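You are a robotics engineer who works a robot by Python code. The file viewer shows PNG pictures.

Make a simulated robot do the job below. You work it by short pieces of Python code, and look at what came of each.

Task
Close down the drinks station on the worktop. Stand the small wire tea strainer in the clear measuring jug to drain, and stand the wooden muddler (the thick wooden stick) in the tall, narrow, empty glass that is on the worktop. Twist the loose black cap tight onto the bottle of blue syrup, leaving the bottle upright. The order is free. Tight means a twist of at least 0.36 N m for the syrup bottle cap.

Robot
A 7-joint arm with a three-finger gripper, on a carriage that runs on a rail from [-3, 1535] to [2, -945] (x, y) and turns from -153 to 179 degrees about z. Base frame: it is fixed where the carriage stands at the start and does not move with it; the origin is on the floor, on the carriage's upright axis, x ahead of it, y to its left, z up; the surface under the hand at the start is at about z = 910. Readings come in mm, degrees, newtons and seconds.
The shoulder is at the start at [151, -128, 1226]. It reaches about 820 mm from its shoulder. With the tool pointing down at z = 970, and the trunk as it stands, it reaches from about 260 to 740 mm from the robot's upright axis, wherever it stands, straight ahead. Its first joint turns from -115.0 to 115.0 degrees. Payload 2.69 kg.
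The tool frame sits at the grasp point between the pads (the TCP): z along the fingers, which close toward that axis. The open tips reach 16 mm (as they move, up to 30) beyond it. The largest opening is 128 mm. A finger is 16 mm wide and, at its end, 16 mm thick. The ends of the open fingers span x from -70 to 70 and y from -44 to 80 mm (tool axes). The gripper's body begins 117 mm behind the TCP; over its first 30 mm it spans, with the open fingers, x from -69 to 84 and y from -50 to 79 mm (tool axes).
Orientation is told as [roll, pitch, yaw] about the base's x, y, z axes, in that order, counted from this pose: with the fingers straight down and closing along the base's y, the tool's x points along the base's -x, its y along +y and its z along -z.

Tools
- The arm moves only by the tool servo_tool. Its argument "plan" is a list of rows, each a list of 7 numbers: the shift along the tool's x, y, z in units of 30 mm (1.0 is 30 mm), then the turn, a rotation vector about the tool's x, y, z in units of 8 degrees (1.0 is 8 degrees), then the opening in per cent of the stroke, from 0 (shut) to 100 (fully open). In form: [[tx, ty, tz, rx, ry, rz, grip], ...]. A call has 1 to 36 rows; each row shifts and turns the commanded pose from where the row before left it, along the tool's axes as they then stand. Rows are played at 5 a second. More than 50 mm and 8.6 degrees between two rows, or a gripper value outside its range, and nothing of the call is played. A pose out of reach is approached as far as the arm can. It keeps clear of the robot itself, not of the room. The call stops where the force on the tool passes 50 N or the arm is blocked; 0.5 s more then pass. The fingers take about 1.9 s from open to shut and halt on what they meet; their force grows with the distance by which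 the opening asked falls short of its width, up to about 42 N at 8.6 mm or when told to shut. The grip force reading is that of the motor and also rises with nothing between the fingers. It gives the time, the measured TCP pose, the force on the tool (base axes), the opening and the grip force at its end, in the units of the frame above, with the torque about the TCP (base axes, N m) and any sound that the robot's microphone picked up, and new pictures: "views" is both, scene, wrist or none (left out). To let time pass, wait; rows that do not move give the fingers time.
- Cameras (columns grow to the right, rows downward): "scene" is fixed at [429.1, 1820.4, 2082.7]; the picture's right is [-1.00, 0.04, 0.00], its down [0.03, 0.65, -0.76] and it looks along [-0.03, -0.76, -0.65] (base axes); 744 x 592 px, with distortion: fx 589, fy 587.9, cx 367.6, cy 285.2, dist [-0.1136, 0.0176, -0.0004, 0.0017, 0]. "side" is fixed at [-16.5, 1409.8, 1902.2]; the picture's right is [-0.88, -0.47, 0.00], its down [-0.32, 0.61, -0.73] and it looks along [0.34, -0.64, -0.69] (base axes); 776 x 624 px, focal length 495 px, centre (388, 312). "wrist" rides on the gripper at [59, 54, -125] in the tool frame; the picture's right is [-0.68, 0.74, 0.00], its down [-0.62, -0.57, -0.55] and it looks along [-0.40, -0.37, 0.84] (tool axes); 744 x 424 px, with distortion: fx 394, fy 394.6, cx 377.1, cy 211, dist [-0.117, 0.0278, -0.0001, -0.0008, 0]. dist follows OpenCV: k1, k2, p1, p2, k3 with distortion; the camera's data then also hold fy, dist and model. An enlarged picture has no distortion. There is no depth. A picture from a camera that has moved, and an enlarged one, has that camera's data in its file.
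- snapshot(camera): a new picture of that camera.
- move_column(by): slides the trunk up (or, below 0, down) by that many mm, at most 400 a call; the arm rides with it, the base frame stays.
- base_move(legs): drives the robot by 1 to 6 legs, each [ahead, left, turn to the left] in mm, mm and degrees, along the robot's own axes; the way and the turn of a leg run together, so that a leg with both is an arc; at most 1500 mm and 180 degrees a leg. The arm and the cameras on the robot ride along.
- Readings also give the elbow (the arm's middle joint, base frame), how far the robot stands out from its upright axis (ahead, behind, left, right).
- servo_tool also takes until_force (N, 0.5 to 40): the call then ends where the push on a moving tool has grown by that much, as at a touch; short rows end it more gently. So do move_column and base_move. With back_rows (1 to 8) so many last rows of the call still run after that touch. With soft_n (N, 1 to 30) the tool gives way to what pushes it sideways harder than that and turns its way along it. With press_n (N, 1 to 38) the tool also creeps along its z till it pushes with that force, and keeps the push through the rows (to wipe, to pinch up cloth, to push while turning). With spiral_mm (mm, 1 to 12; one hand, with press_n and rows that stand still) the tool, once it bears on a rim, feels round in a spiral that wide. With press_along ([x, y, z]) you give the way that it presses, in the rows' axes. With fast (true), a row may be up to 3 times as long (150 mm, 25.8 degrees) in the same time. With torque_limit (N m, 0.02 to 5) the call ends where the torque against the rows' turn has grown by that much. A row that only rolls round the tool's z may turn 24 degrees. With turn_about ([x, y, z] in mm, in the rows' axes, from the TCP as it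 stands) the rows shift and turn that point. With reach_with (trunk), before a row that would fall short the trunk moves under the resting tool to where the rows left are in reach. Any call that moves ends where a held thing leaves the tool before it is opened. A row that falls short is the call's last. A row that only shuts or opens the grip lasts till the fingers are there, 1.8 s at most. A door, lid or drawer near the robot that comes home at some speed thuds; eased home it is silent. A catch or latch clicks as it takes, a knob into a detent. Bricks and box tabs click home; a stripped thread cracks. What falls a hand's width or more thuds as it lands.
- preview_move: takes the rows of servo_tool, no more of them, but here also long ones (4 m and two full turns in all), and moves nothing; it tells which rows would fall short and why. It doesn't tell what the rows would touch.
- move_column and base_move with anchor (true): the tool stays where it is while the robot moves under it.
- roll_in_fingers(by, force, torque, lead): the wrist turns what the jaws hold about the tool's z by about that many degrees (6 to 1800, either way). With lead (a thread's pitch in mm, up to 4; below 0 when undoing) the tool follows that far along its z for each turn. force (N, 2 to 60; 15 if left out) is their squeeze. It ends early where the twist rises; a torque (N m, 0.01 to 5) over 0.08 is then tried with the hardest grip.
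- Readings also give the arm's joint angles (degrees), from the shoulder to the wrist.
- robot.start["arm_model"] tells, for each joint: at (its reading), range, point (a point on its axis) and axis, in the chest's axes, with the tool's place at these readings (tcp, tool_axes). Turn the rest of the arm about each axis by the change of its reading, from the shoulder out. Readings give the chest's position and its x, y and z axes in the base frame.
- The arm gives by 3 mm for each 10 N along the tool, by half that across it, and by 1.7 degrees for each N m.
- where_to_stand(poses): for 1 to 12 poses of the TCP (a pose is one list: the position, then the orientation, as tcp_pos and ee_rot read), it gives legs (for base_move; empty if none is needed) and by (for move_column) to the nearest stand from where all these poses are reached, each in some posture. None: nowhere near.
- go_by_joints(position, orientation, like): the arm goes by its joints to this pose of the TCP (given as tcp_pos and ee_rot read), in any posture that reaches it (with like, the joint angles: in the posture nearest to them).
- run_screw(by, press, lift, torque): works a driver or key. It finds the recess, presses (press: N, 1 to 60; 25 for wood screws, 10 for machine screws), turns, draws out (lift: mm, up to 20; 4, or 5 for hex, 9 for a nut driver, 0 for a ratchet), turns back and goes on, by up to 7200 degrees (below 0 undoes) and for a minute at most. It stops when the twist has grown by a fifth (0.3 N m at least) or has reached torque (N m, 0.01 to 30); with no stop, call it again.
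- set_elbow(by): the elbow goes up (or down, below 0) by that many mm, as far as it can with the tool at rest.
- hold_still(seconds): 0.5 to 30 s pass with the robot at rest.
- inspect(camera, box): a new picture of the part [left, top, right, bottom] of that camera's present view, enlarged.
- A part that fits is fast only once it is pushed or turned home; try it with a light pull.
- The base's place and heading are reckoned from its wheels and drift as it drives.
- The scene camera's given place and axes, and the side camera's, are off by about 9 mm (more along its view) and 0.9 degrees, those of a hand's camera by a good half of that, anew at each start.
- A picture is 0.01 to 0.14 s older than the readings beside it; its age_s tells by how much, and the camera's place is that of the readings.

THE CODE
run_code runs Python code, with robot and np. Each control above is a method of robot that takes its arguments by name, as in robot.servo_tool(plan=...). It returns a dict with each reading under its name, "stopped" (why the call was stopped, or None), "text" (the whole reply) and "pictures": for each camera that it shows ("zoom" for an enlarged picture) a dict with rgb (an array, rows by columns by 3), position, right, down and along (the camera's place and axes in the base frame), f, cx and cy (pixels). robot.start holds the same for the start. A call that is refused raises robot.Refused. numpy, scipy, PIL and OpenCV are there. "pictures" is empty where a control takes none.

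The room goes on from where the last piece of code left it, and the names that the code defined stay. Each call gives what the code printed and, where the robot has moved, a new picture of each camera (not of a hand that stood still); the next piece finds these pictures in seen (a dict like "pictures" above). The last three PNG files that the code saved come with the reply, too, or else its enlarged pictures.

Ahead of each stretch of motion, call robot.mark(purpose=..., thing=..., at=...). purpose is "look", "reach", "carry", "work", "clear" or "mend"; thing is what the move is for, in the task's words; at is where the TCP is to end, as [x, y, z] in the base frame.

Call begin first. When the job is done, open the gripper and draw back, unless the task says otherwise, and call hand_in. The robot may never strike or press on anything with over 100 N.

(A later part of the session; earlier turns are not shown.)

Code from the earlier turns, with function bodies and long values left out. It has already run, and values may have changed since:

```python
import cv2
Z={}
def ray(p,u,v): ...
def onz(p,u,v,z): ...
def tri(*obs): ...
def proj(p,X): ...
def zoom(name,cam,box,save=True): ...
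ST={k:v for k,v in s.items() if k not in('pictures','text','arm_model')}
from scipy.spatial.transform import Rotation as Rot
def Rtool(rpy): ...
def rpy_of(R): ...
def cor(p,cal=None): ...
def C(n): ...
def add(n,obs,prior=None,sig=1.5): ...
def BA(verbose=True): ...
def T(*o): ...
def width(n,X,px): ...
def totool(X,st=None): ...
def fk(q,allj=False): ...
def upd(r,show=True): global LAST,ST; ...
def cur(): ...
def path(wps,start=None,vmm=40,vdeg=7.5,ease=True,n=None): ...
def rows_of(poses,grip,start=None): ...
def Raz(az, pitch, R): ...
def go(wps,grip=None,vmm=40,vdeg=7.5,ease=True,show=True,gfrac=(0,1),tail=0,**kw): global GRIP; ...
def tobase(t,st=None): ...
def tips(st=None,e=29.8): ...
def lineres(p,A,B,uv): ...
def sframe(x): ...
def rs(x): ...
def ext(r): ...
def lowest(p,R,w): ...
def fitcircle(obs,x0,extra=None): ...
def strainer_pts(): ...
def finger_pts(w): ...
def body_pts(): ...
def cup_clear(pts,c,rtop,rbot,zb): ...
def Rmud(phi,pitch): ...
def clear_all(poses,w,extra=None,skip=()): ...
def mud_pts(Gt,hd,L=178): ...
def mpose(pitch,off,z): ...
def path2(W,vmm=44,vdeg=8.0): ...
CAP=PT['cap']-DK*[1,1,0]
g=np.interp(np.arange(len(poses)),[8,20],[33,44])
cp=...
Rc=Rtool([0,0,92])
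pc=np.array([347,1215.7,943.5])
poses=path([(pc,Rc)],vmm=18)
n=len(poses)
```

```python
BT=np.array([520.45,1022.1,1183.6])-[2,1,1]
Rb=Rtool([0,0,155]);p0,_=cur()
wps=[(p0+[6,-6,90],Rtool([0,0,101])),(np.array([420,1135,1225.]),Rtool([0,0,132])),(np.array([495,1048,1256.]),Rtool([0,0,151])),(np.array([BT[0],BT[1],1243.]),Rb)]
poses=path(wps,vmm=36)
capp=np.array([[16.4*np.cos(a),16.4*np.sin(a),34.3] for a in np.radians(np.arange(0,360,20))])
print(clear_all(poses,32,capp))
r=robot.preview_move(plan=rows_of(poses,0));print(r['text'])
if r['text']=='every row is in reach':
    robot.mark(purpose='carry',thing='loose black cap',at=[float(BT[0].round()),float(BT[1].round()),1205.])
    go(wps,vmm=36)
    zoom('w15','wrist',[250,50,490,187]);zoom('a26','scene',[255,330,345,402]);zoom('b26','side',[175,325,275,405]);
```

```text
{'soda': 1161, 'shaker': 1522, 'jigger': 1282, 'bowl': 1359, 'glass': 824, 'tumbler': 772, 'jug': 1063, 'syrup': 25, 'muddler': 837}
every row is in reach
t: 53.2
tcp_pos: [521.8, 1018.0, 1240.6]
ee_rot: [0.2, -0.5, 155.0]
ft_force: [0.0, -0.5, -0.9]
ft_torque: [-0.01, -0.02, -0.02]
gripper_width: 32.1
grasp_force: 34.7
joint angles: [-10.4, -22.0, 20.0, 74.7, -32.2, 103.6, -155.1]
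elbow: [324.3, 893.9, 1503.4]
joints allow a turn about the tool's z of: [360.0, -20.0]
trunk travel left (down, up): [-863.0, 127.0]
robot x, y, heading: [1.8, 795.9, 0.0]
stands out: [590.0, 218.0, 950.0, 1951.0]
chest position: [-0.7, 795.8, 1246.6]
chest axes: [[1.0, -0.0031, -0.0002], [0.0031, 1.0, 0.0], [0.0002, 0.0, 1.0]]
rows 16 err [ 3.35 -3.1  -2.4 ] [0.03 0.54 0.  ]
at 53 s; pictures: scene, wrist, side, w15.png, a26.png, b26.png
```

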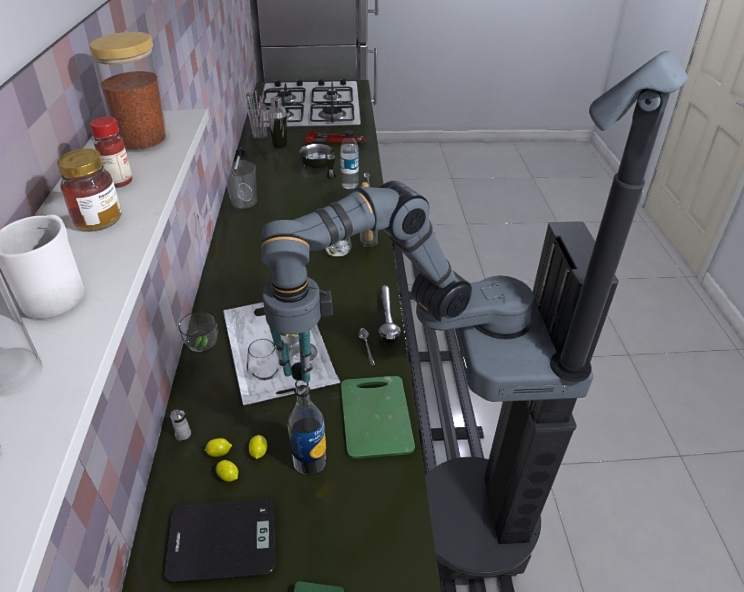

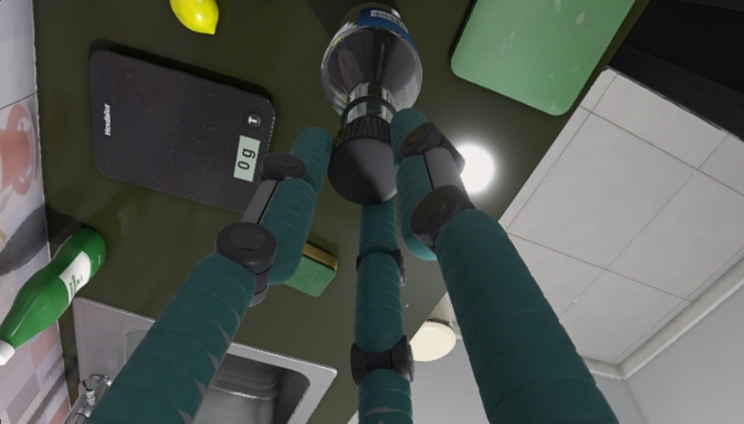

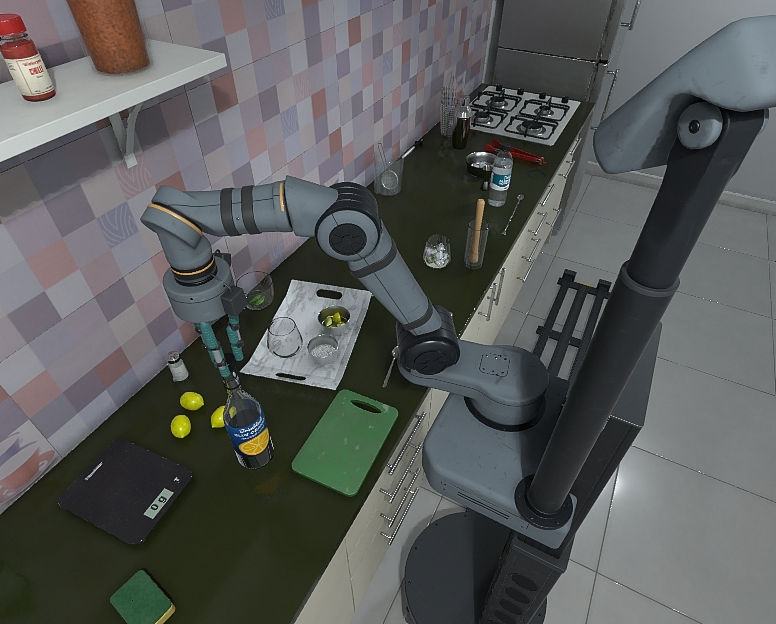

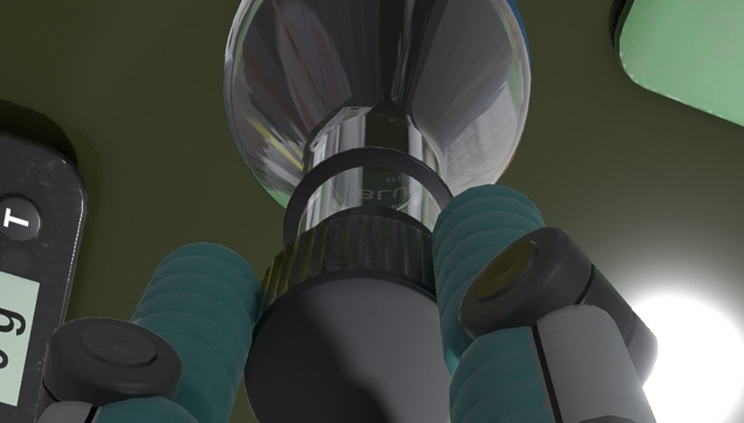

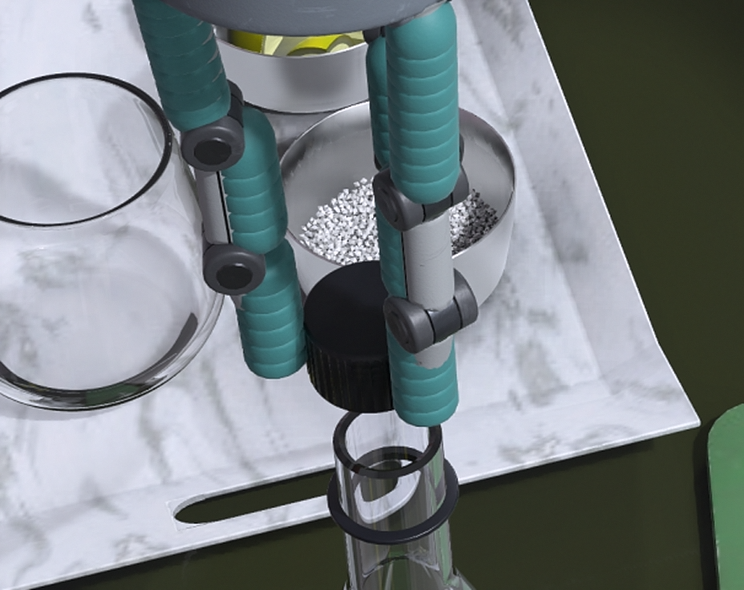

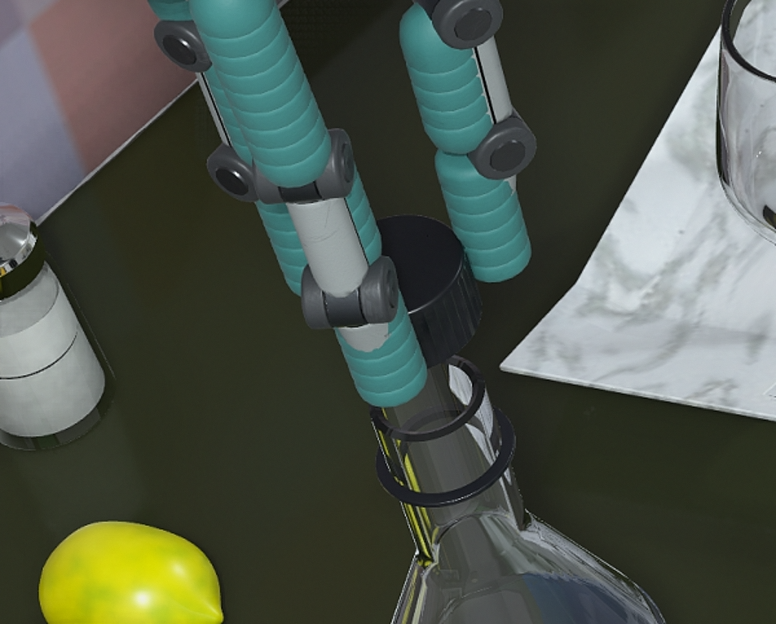

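```python
def circ(c,r,n=72): return np.array([[c[0]+r*np.cos(a),c[1]+r*np.sin(a),c[2]] for a in np.linspace(0,2*np.pi,n,endpoint=False)])
ct=[('a26',304,314),('a26',325,277),('a26',370,261),('a26',325,350),('a26',370,362),('b26',385,217),('b26',420,216),('b26',452,232),('b26',465,260),('b26',450,292),('b26',415,313)]
cb=[('a26',309,370),('a26',330,402),('a26',365,413),('a26',393,410),('b26',482,308),('b26',470,340),('b26',445,359)]
print('cap top',fitcircle(ct,[522,1018,1226,16.2]));print('cap bot',fitcircle(cb,[522,1018,1207,16.4],lambda x:[(x[3]-16.4)*3]))
lip=[('a26',333,440),('a26',388,478),('a26',443,435),('a26',350,467),('a26',428,464),('b26',372,415),('b26',415,441),('b26',465,425),('b26',486,388),('b26',470,362)]
ring=[('a26',327,500),('a26',393,545),('a26',459,492),('a26',350,535),('a26',440,529),('b26',376,465),('b26',435,506),('b26',516,440),('b26',490,487),('b26',395,495)]
print('lip',fitcircle(lip,[520,1022,1183,13.5]));print('ring',fitcircle(ring,[520,1022,1163,16.5]))
print('kin cap top/bot',tobase([0,0,15.3]),tobase([0,0,34.3]))
wr=[('w15',283,235),('w15',290,197),('w15',320,163),('w15',371,147),('w15',420,162),('w15',450,194)]
print('wrist ring',fitcircle(wr,[520,1022,1162,16.5],lambda x:[(x[2]-1161.5)*3]))
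wc=[('w15',245,372),('w15',258,322),('w15',300,282),('w15',355,268),('w15',410,280),('w15',254,415)]
print('wrist cap top',fitcircle(wc,[520,1022,1225,16.2],lambda x:[(x[2]-1225.3)*3]))
wl=[('w15',325,219),('w15',345,209),('w15',368,205),('w15',395,210),('w15',420,223)]
print('wrist lip',fitcircle(wl,[520,1022,1182.6,13.5],lambda x:[(x[2]-1182.6)*3,(x[3]-13.5)*3]))
```

```text
cap top (array([ 521.68, 1019.75, 1226.9 ,   16.52]), array([-0.06,  0.1 , -0.1 , -0.1 ,  0.19,  0.2 , -0.02, -0.38,  0.24,  0.38, -0.44]))
cap bot (array([ 522.18, 1018.82, 1207.42,   16.4 ]), array([-0.05, -0.03,  0.11,  0.04,  0.02,  0.17, -0.27, -0.  ]))
lip (array([ 520.45, 1022.13, 1183.55,   13.37]), array([ 0.46, -0.19, -0.03, -0.32,  0.11,  0.02,  0.  ,  0.24, -0.  , -0.28]))
ring (array([ 520.8 , 1022.03, 1162.25,   16.51]), array([ 0.07,  0.02, -0.11, -0.06,  0.41,  0.2 , -0.15, -0.12,  0.11, -0.37]))
kin cap top/bot [ 521.66 1018.01 1225.3 ] [ 521.48 1018.02 1206.3 ]
wrist ring (array([ 517.58, 1021.63, 1161.5 ,   16.21]), array([-0.01,  0.05, -0.07,  0.06, -0.04,  0.01,  0.  ]))
wrist cap top (array([ 520.3 , 1017.34, 1225.3 ,   15.86]), array([-0.18, -0.06,  0.1 ,  0.1 , -0.11,  0.14,  0.  ]))
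wrist lip (array([ 517.57, 1021.73, 1182.6 ,   13.5 ]), array([-0.11,  0.04,  0.13, -0.04, -0.05, -0.  , -0.01]))
at 53 s; pictures: none, as the robot has not moved
```

```python
c0=tobase([0,0,34.3]);AX=c0[:2]+[-1.9,3.4];print(AX)
ps=[(np.array([*(AX+f*np.array([1.9,-3.4])),z]),Rb) for f,z in[(.5,1236),(0,1231),(0,1226),(0,1222),(0,1219),(0,1216.5),(0,1214),(0,1211.5),(0,1209),(0,1206.5),(0,1204),(0,1201.5),(0,1199)]]
upd(robot.servo_tool(plan=rows_of(ps,0),until_force=4))
zoom('w16','wrist',[250,50,490,187]);zoom('a27','scene',[255,340,345,412]);zoom('b27','side',[180,335,280,415]);
```

```text
[ 519.58 1021.42]
t: 56.1
tcp_pos: [518.3, 1020.9, 1204.1]
ee_rot: [-0.3, -0.2, 154.9]
ft_force: [1.1, 0.1, -0.3]
ft_torque: [0.07, -0.04, -0.01]
gripper_width: 32.1
grasp_force: 34.8
joint angles: [-9.2, -24.3, 19.5, 84.2, -26.5, 90.7, -148.5]
elbow: [319.1, 888.6, 1506.0]
joints allow a turn about the tool's z of: [340.0, -20.0]
trunk travel left (down, up): [-863.0, 127.0]
robot x, y, heading: [1.8, 795.9, 0.0]
stands out: [585.0, 219.0, 950.0, 1951.0]
chest position: [-0.8, 795.7, 1246.6]
chest axes: [[1.0, -0.0031, -0.0002], [0.0031, 1.0, 0.0], [0.0002, 0.0, 1.0]]
stopped in row 12: the force on the tool changed by as much as was asked; the commanded pose now lies on the row's line, as far along as the tool got
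at 56 s; pictures: scene, wrist, side, w16.png, a27.png, b27.png
```

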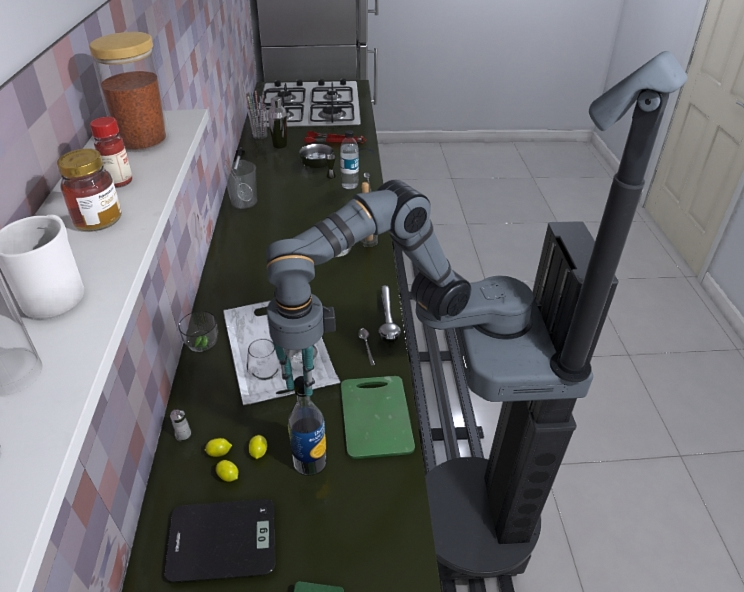

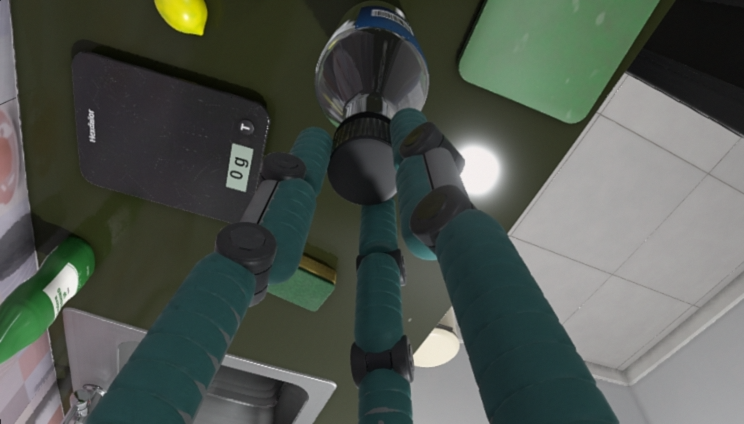

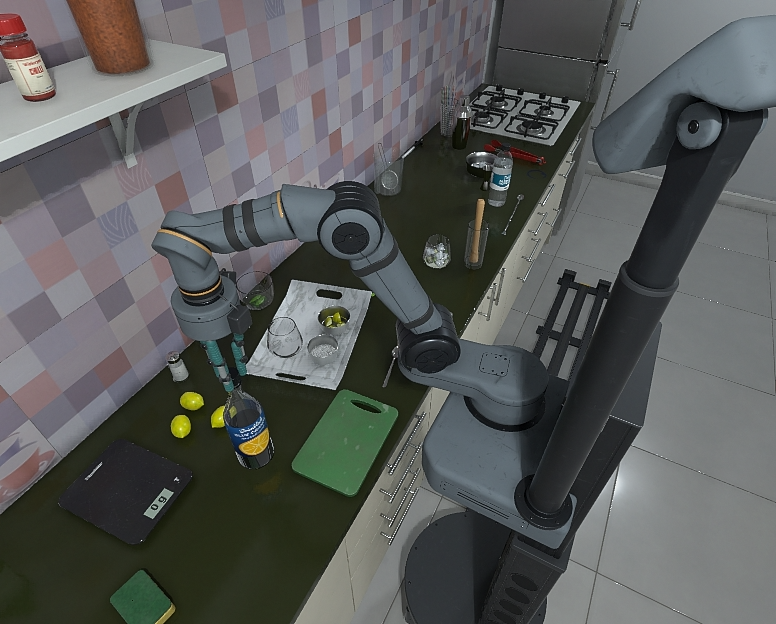

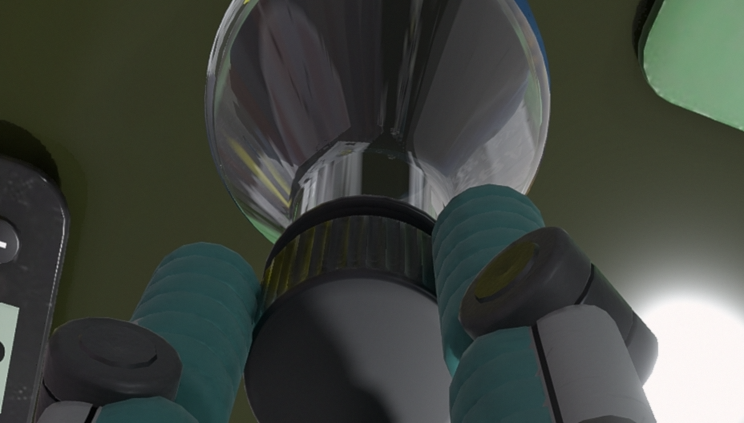

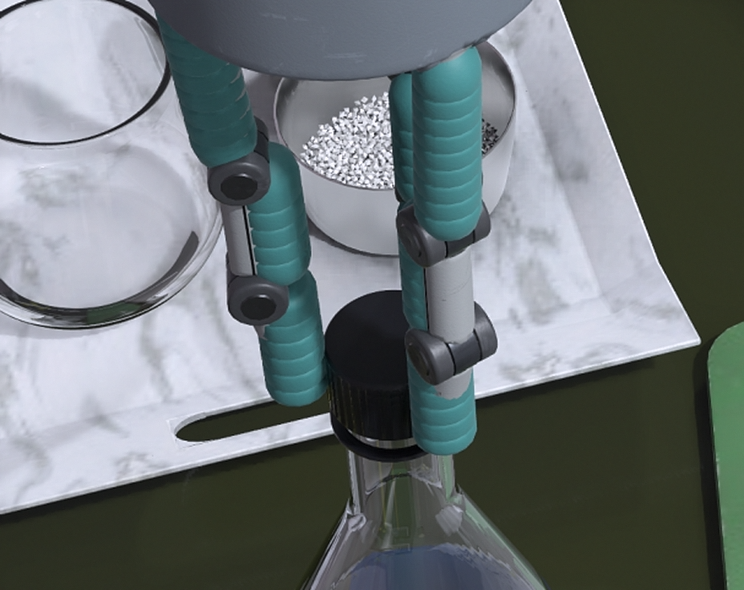

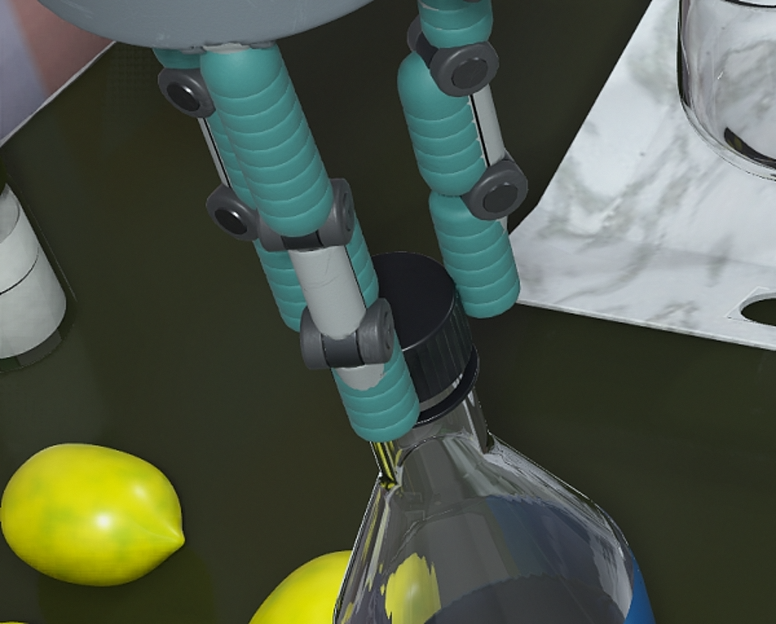

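```python
zoom('lab0','scene',[265,400,355,472],save=False)
robot.mark(purpose='work',thing='loose black cap on the bottle of blue syrup',at=[518.,1021.,1200.])
rows=[[0,0,0,0,0,0,0]]+[[0,0,0,0,0,a/8,0] for a in [6,12]+[16]*12+[10]]
upd(robot.servo_tool(plan=rows,press_n=18,torque_limit=0.3))
zoom('w17','wrist',[250,0,490,210]);zoom('a28','scene',[255,340,345,412]);zoom('lab1','scene',[265,400,355,472]);
```

```text
t: 59.7
tcp_pos: [517.5, 1020.9, 1202.6]
ee_rot: [0.2, -0.4, -64.9]
ft_force: [1.7, -0.8, 16.7]
ft_torque: [-0.32, 0.27, 0.05]
gripper_width: 32.1
grasp_force: 35.1
joint angles: [-34.9, 12.0, 18.2, 87.0, -26.4, 88.9, 61.5]
elbow: [302.0, 935.0, 1510.1]
joints allow a turn about the tool's z of: [120.0, -240.0]
trunk travel left (down, up): [-863.0, 127.0]
robot x, y, heading: [1.8, 795.9, 0.0]
stands out: [585.0, 219.0, 950.0, 1951.0]
chest position: [-2.2, 794.6, 1246.2]
chest axes: [[1.0, -0.0032, 0.0011], [0.0032, 1.0, 0.0006], [-0.0011, -0.0006, 1.0]]
at 60 s; pictures: scene, wrist, side, w17.png, a28.png, lab1.png
```

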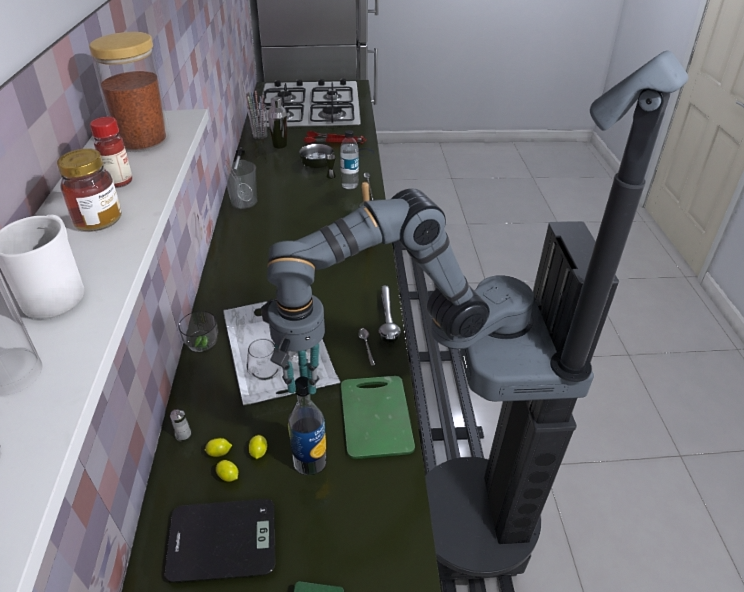

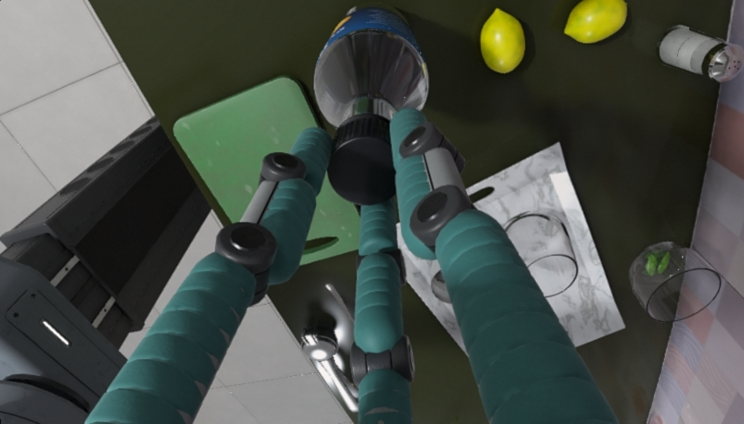

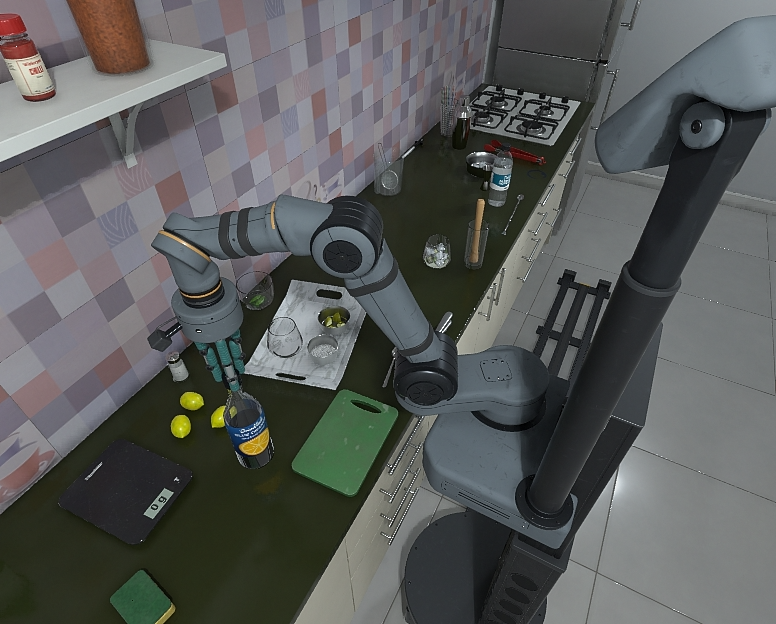

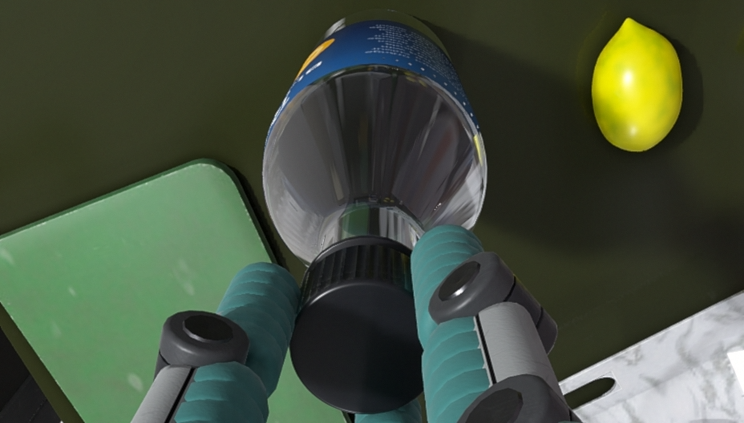

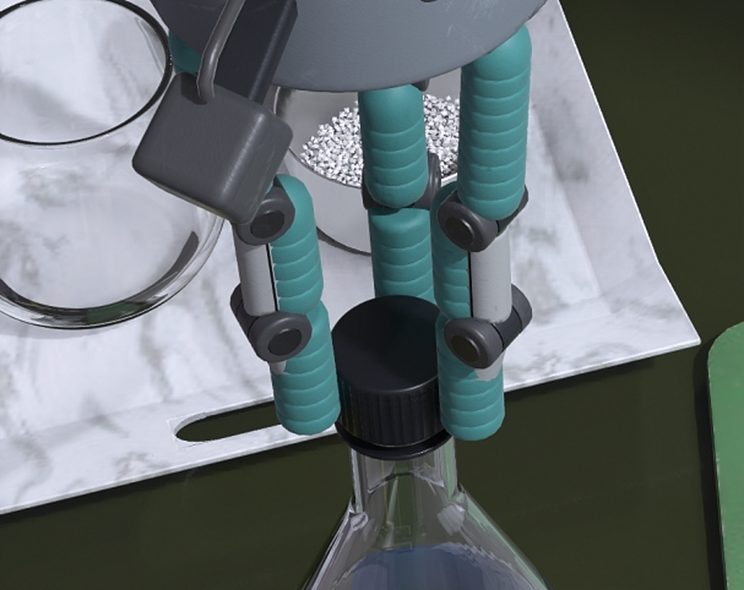

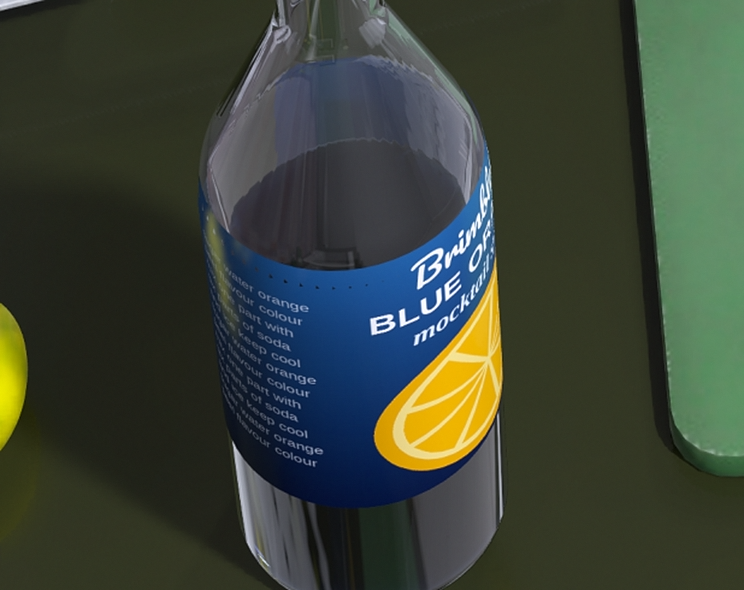

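```python
def twist(angs,shift=(0,0,0),nshift=3,grip=0,**kw):
    R=cur()[1];rows=[]
    for i,a in enumerate(angs):
        d=R.T@np.array(shift,float)/nshift if i<nshift else np.zeros(3)
        rows.append([*map(float,d/30),0,0,a/8,grip]);R=R@Rot.from_rotvec([0,0,np.radians(a)]).as_matrix()
    return upd(robot.servo_tool(plan=rows,**kw))
twist([4,6]+[7.5]*12+[5],shift=(1.7,0,0),press_n=28,torque_limit=0.45)
zoom('a29','scene',[255,340,345,412]);zoom('b29','side',[180,335,280,415]);zoom('lab2','scene',[265,400,355,472]);
```

```text
t: 64.7
tcp_pos: [518.9, 1020.0, 1201.6]
ee_rot: [-0.2, 0.7, -169.2]
ft_force: [-0.8, -1.4, 27.8]
ft_torque: [-0.08, 0.16, 0.37]
gripper_width: 32.1
grasp_force: 35.0
joint angles: [-48.3, 31.1, 21.1, 82.8, -26.5, 90.0, 159.6]
elbow: [297.6, 952.4, 1502.1]
joints allow a turn about the tool's z of: [10.0, -350.0]
trunk travel left (down, up): [-863.0, 127.0]
robot x, y, heading: [1.8, 795.9, 0.0]
stands out: [611.0, 218.0, 950.0, 1951.0]
chest position: [-2.9, 793.5, 1245.3]
chest axes: [[1.0, -0.0031, 0.0023], [0.0031, 1.0, 0.001], [-0.0023, -0.001, 1.0]]
at 65 s; pictures: scene, wrist, side, a29.png, b29.png, lab2.png
```

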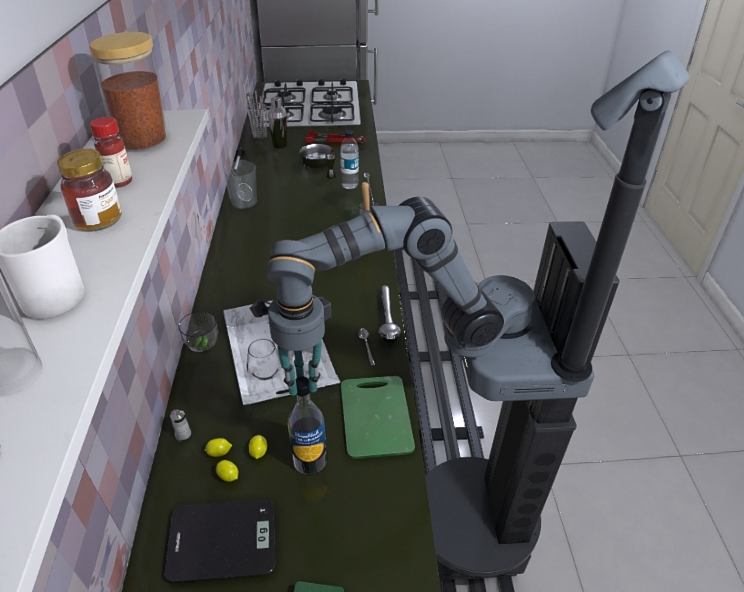

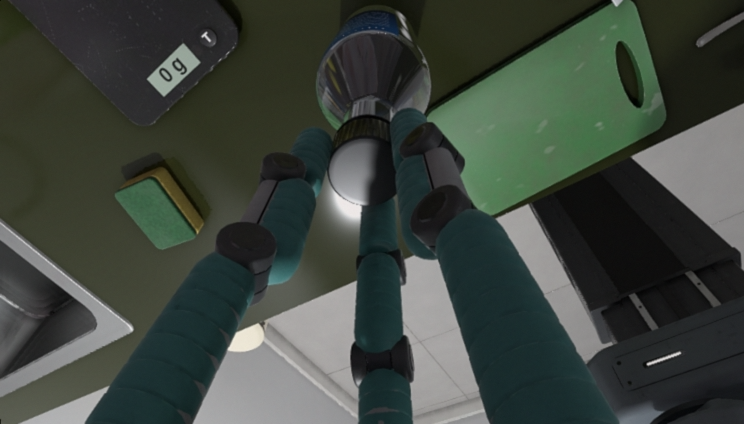

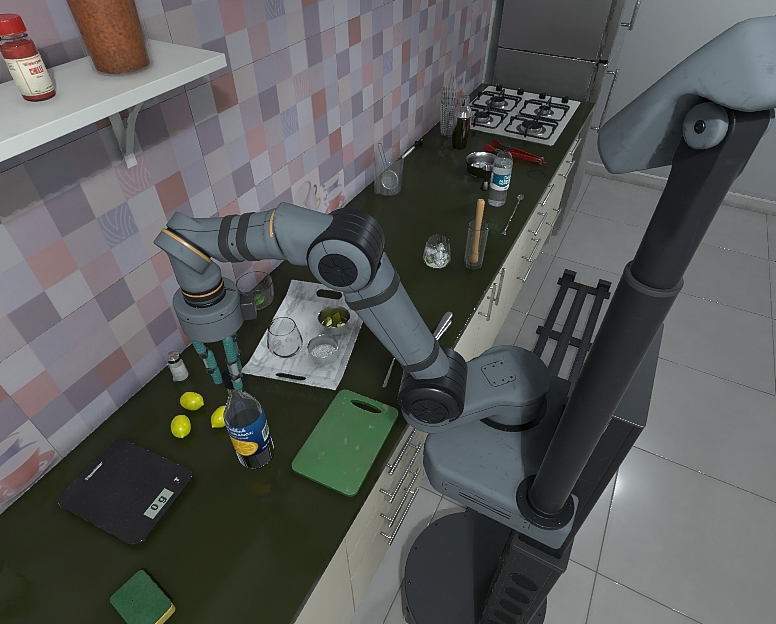

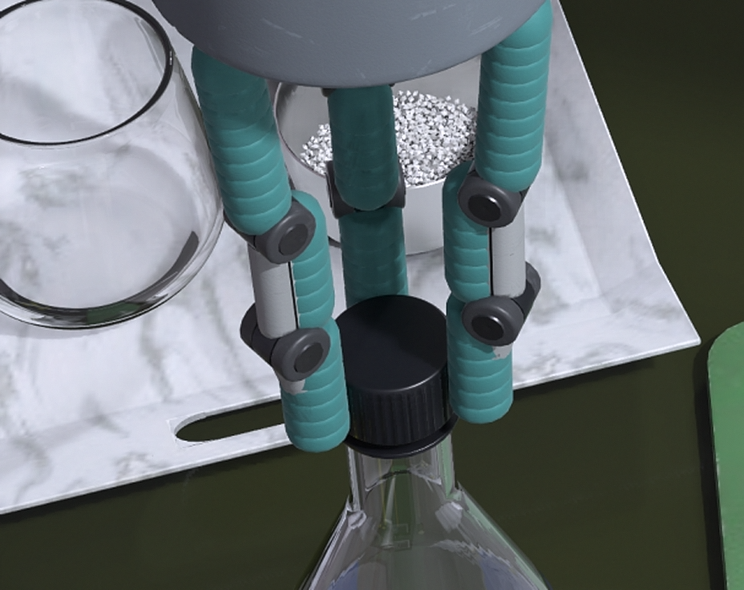

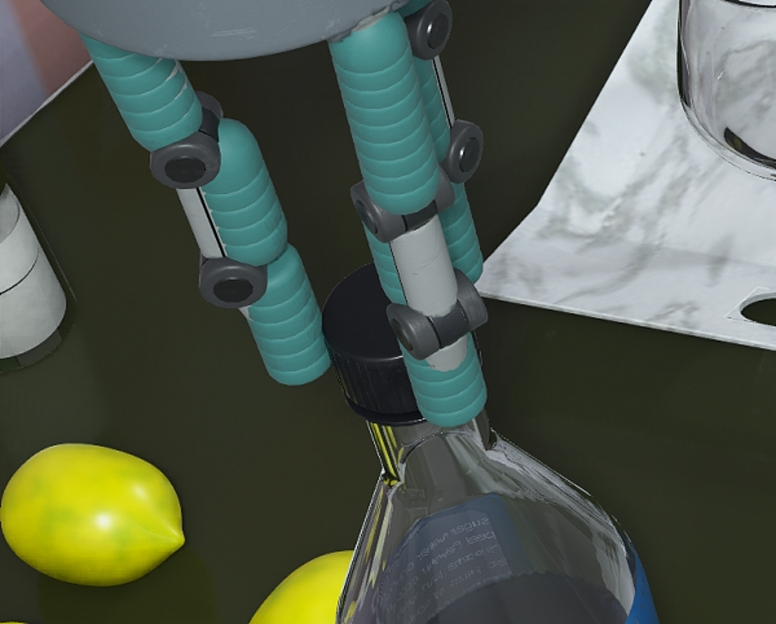

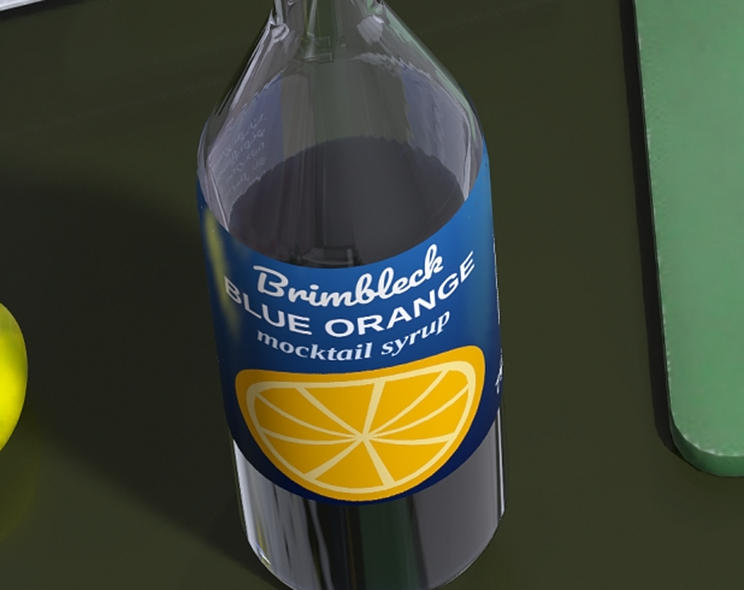

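```python
twist([0,0,0,0,2,2,2,2,1.5,1.5,0,0,0],shift=(0.6,0.8,0),press_n=38,torque_limit=0.2)
zoom('lab3','scene',[265,400,355,472]);
def label_turn(n1,n2,rng=np.arange(-90,90,.25)):
    def strip(n):
        A=np.radians(np.arange(20,172,.25));H=np.arange(975,1060,1.)
        X=np.array([[520.6+40*np.cos(a),1022+40*np.sin(a),h] for h in H for a in A]);uv=proj(C(n),X).astype(np.float32)
        return cv2.remap(Z[n]['rgb'],uv[:,0].reshape(len(H),-1),uv[:,1].reshape(len(H),-1),cv2.INTER_LINEAR).astype(float)
    a,b=strip(n1),strip(n2);N=a.shape[1];sc=[]
    for d in rng:
        k=int(round(d*4));x,y=(a[:,:N-k],b[:,k:]) if k>=0 else (a[:,-k:],b[:,:N+k])
        sc.append(np.corrcoef(x[...,0].ravel(),y[...,0].ravel())[0,1])
    return rng[np.argmax(sc)],max(sc)
print(label_turn('lab0','lab1'),label_turn('lab0','lab2'),label_turn('lab2','lab3'))
```

```text
t: 68.3
tcp_pos: [519.0, 1020.1, 1201.3]
ee_rot: [-0.4, 1.0, -179.9]
ft_force: [-0.2, -0.4, 37.5]
mean force: [-0.04, -0.12, 37.67]
ft_torque: [-0.13, 0.01, 0.39]
gripper_width: 32.1
grasp_force: 35.3
joint angles: [-49.8, 33.0, 21.6, 82.3, -26.4, 89.8, 170.1]
elbow: [293.1, 954.3, 1503.9]
joints allow a turn about the tool's z of: [0.0, -360.0]
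trunk travel left (down, up): [-863.0, 127.0]
robot x, y, heading: [1.8, 795.9, 0.0]
stands out: [600.0, 218.0, 950.0, 1951.0]
chest position: [-3.7, 793.1, 1247.0]
chest axes: [[1.0, -0.0031, 0.0031], [0.0031, 1.0, 0.0015], [-0.0031, -0.0014, 1.0]]
(np.float64(0.5), np.float64(0.984759843930203)) (np.float64(-62.0), np.float64(0.8348363197526921)) (np.float64(-10.0), np.float64(0.9095686719712146))
at 68 s; pictures: scene, wrist, side, lab3.png
```

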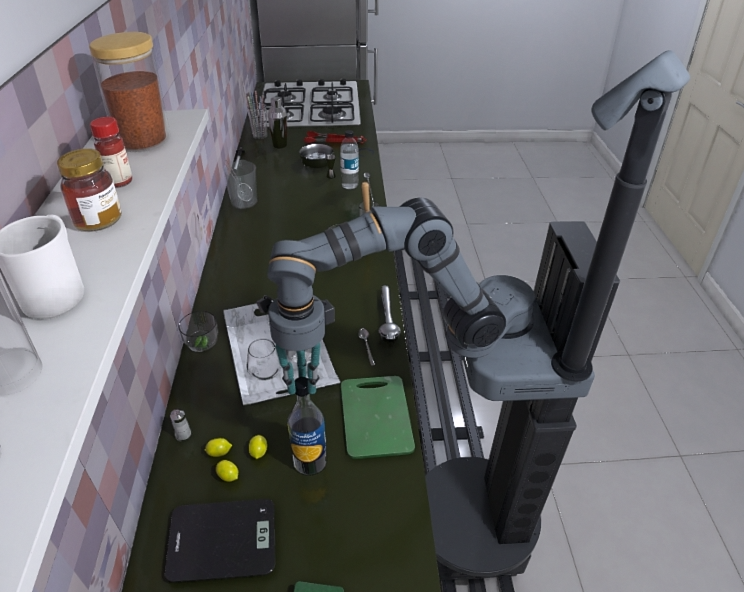

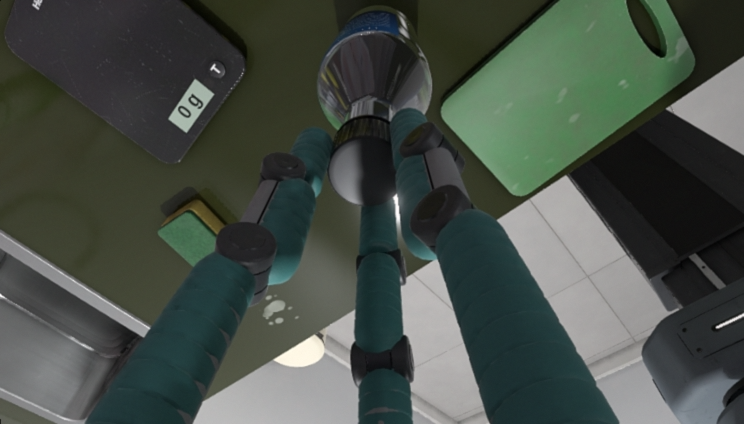

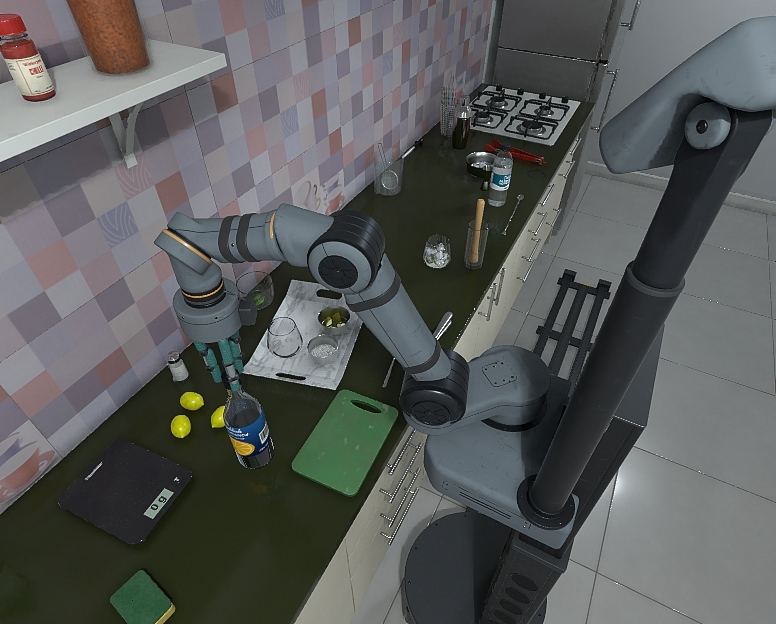

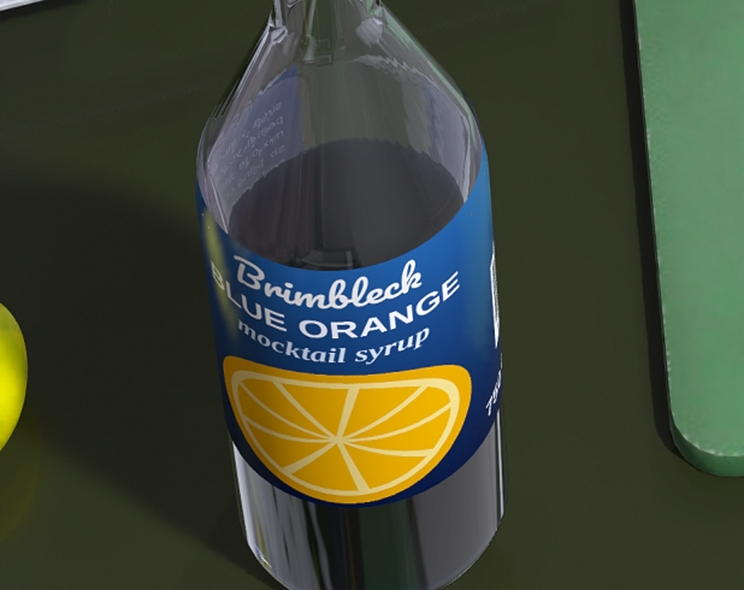

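```python
r=robot.snapshot(camera='wrist');print({k:v for k,v in r.items() if k!='pictures'})
tq=[]
for i in range(4):
    r=upd(robot.hold_still(seconds=0.5),show=(i==0));tq.append(r['ft_torque']);print(r['t'],r['ft_torque'],r.get('mean force'),r['ft_force'],r['ee_rot'])
print(np.mean(tq,0))
```

```text
{'stopped': None, 'text': 'taken', 'taken': ''}
t: 68.8
tcp_pos: [519.0, 1020.1, 1201.3]
ee_rot: [-0.4, 1.0, 180.0]
ft_force: [0.9, -1.0, 37.3]
mean force: [0.18, -0.27, 37.83]
ft_torque: [-0.12, -0.02, 0.37]
gripper_width: 32.1
grasp_force: 35.3
joint angles: [-49.8, 33.0, 21.5, 82.3, -26.4, 89.7, 170.1]
elbow: [293.1, 954.3, 1503.9]
trunk travel left (down, up): [-863.0, 127.0]
robot x, y, heading: [1.8, 795.9, 0.0]
stands out: [600.0, 218.0, 950.0, 1951.0]
chest position: [-3.7, 793.1, 1247.0]
chest axes: [[1.0, -0.0031, 0.0031], [0.0031, 1.0, 0.0015], [-0.0031, -0.0014, 1.0]]
68.8 [-0.12, -0.02, 0.37] [0.18, -0.27, 37.83] [0.9, -1.0, 37.3] [-0.4, 1.0, 180.0]
69.3 [-0.13, 0.02, 0.31] [0.46, -0.28, 37.62] [0.5, -0.5, 37.9] [-0.4, 0.9, 180.0]
69.8 [-0.07, 0.04, 0.29] [0.12, -0.58, 37.85] [-0.1, -0.2, 38.5] [-0.4, 0.9, 179.9]
70.3 [-0.13, 0.04, 0.24] [0.04, -0.62, 37.98] [-0.2, -0.5, 37.7] [-0.4, 0.9, 179.7]
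[-0.11  0.02  0.3 ]
at 70 s; pictures: scene, wrist, side
```

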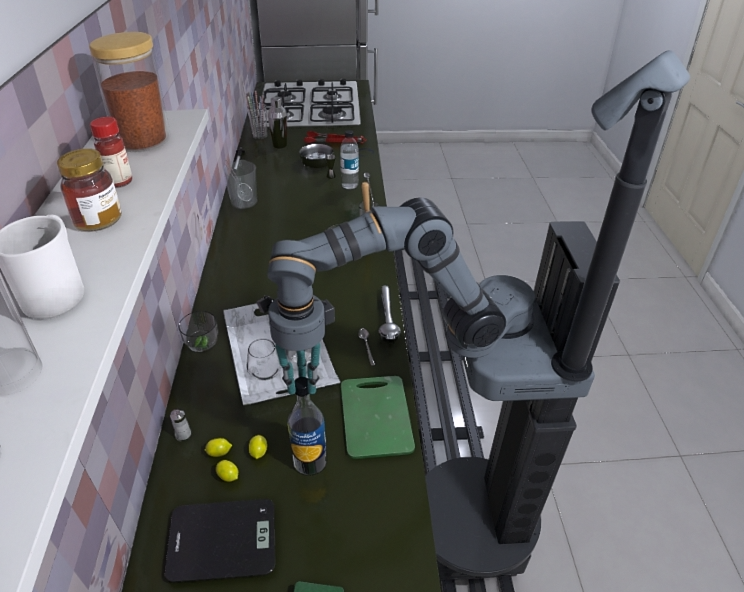

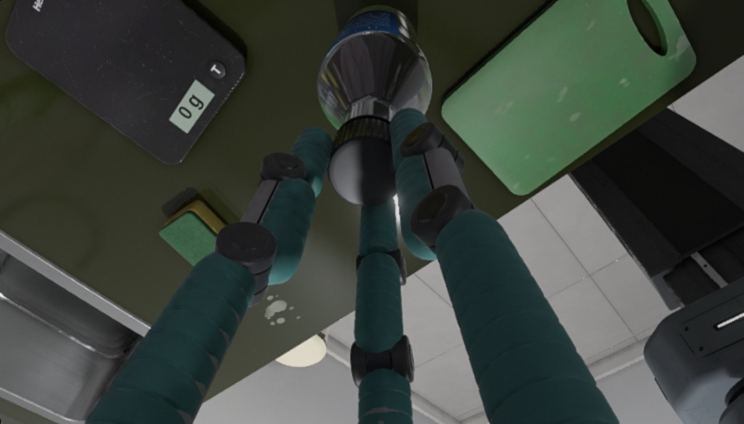

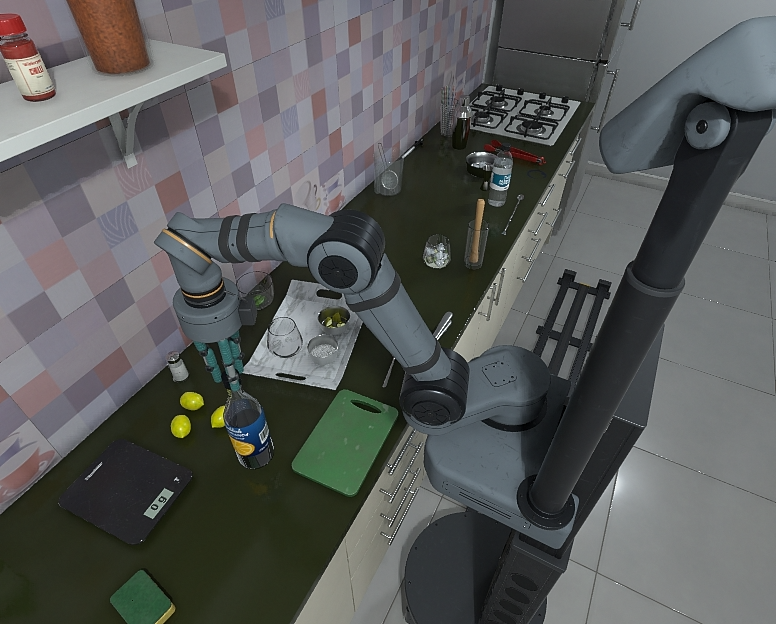

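```python
zoom('lab4','scene',[265,400,355,472],save=False);y4=ST['ee_rot'][2]
robot.mark(purpose='mend',thing='bottle of blue syrup, turned along with its cap',at=[519.,1021.,1202.])
r=twist([0]*6,shift=(-2,-1.2,0),nshift=4,press_n=1.5)
if not r['stopped'] and r['ft_force'][2]<5:
    twist([-6,-12,-14,-14,-14,-14,-8,-4],press_n=1,torque_limit=0.3)
zoom('lab5','scene',[265,400,355,472]);zoom('a30','scene',[255,340,345,412]);
print('hand',(ST['ee_rot'][2]-y4)%360,'bottle',label_turn('lab4','lab5'),label_turn('lab0','lab4'),label_turn('lab0','lab5'))
```

```text
t: 71.8
tcp_pos: [519.0, 1020.3, 1201.3]
ee_rot: [-0.3, 0.7, 179.2]
ft_force: [3.0, 1.2, 2.9]
mean force: [0.92, -0.01, 1.09]
ft_torque: [-0.03, -0.34, 0.05]
gripper_width: 32.1
grasp_force: 34.6
joint angles: [-50.0, 33.4, 20.8, 83.0, -26.4, 89.8, 170.8]
elbow: [289.0, 953.9, 1502.8]
joints allow a turn about the tool's z of: [0.0, -360.0]
trunk travel left (down, up): [-863.0, 127.0]
robot x, y, heading: [1.8, 795.9, 0.0]
stands out: [600.0, 219.0, 950.0, 1951.0]
chest position: [-0.5, 794.5, 1246.0]
chest axes: [[1.0, -0.0031, 0.0001], [0.0031, 1.0, 0.0001], [-0.0001, -0.0001, 1.0]]
t: 73.7
tcp_pos: [518.8, 1020.1, 1201.3]
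ee_rot: [-0.2, 0.8, -95.1]
ft_force: [-0.4, 1.7, 0.2]
ft_torque: [0.27, 0.01, -0.05]
gripper_width: 32.1
grasp_force: 35.0
joint angles: [-37.4, 16.5, 18.4, 86.7, -25.3, 89.0, 89.4]
elbow: [299.1, 933.2, 1507.1]
joints allow a turn about the tool's z of: [90.0, -270.0]
trunk travel left (down, up): [-863.0, 127.0]
robot x, y, heading: [1.8, 795.9, 0.0]
stands out: [603.0, 218.0, 950.0, 1951.0]
chest position: [-0.2, 794.8, 1246.0]
chest axes: [[1.0, -0.0031, -0.0001], [0.0031, 1.0, -0.0001], [0.0001, 0.0001, 1.0]]
hand 85.20000000000005 bottle (np.float64(83.75), np.float64(0.8671061386839629)) (np.float64(-72.5), np.float64(0.8071688388704094)) (np.float64(11.0), np.float64(0.9864210247042683))
at 74 s; pictures: scene, wrist, side, lab5.png, a30.png
```

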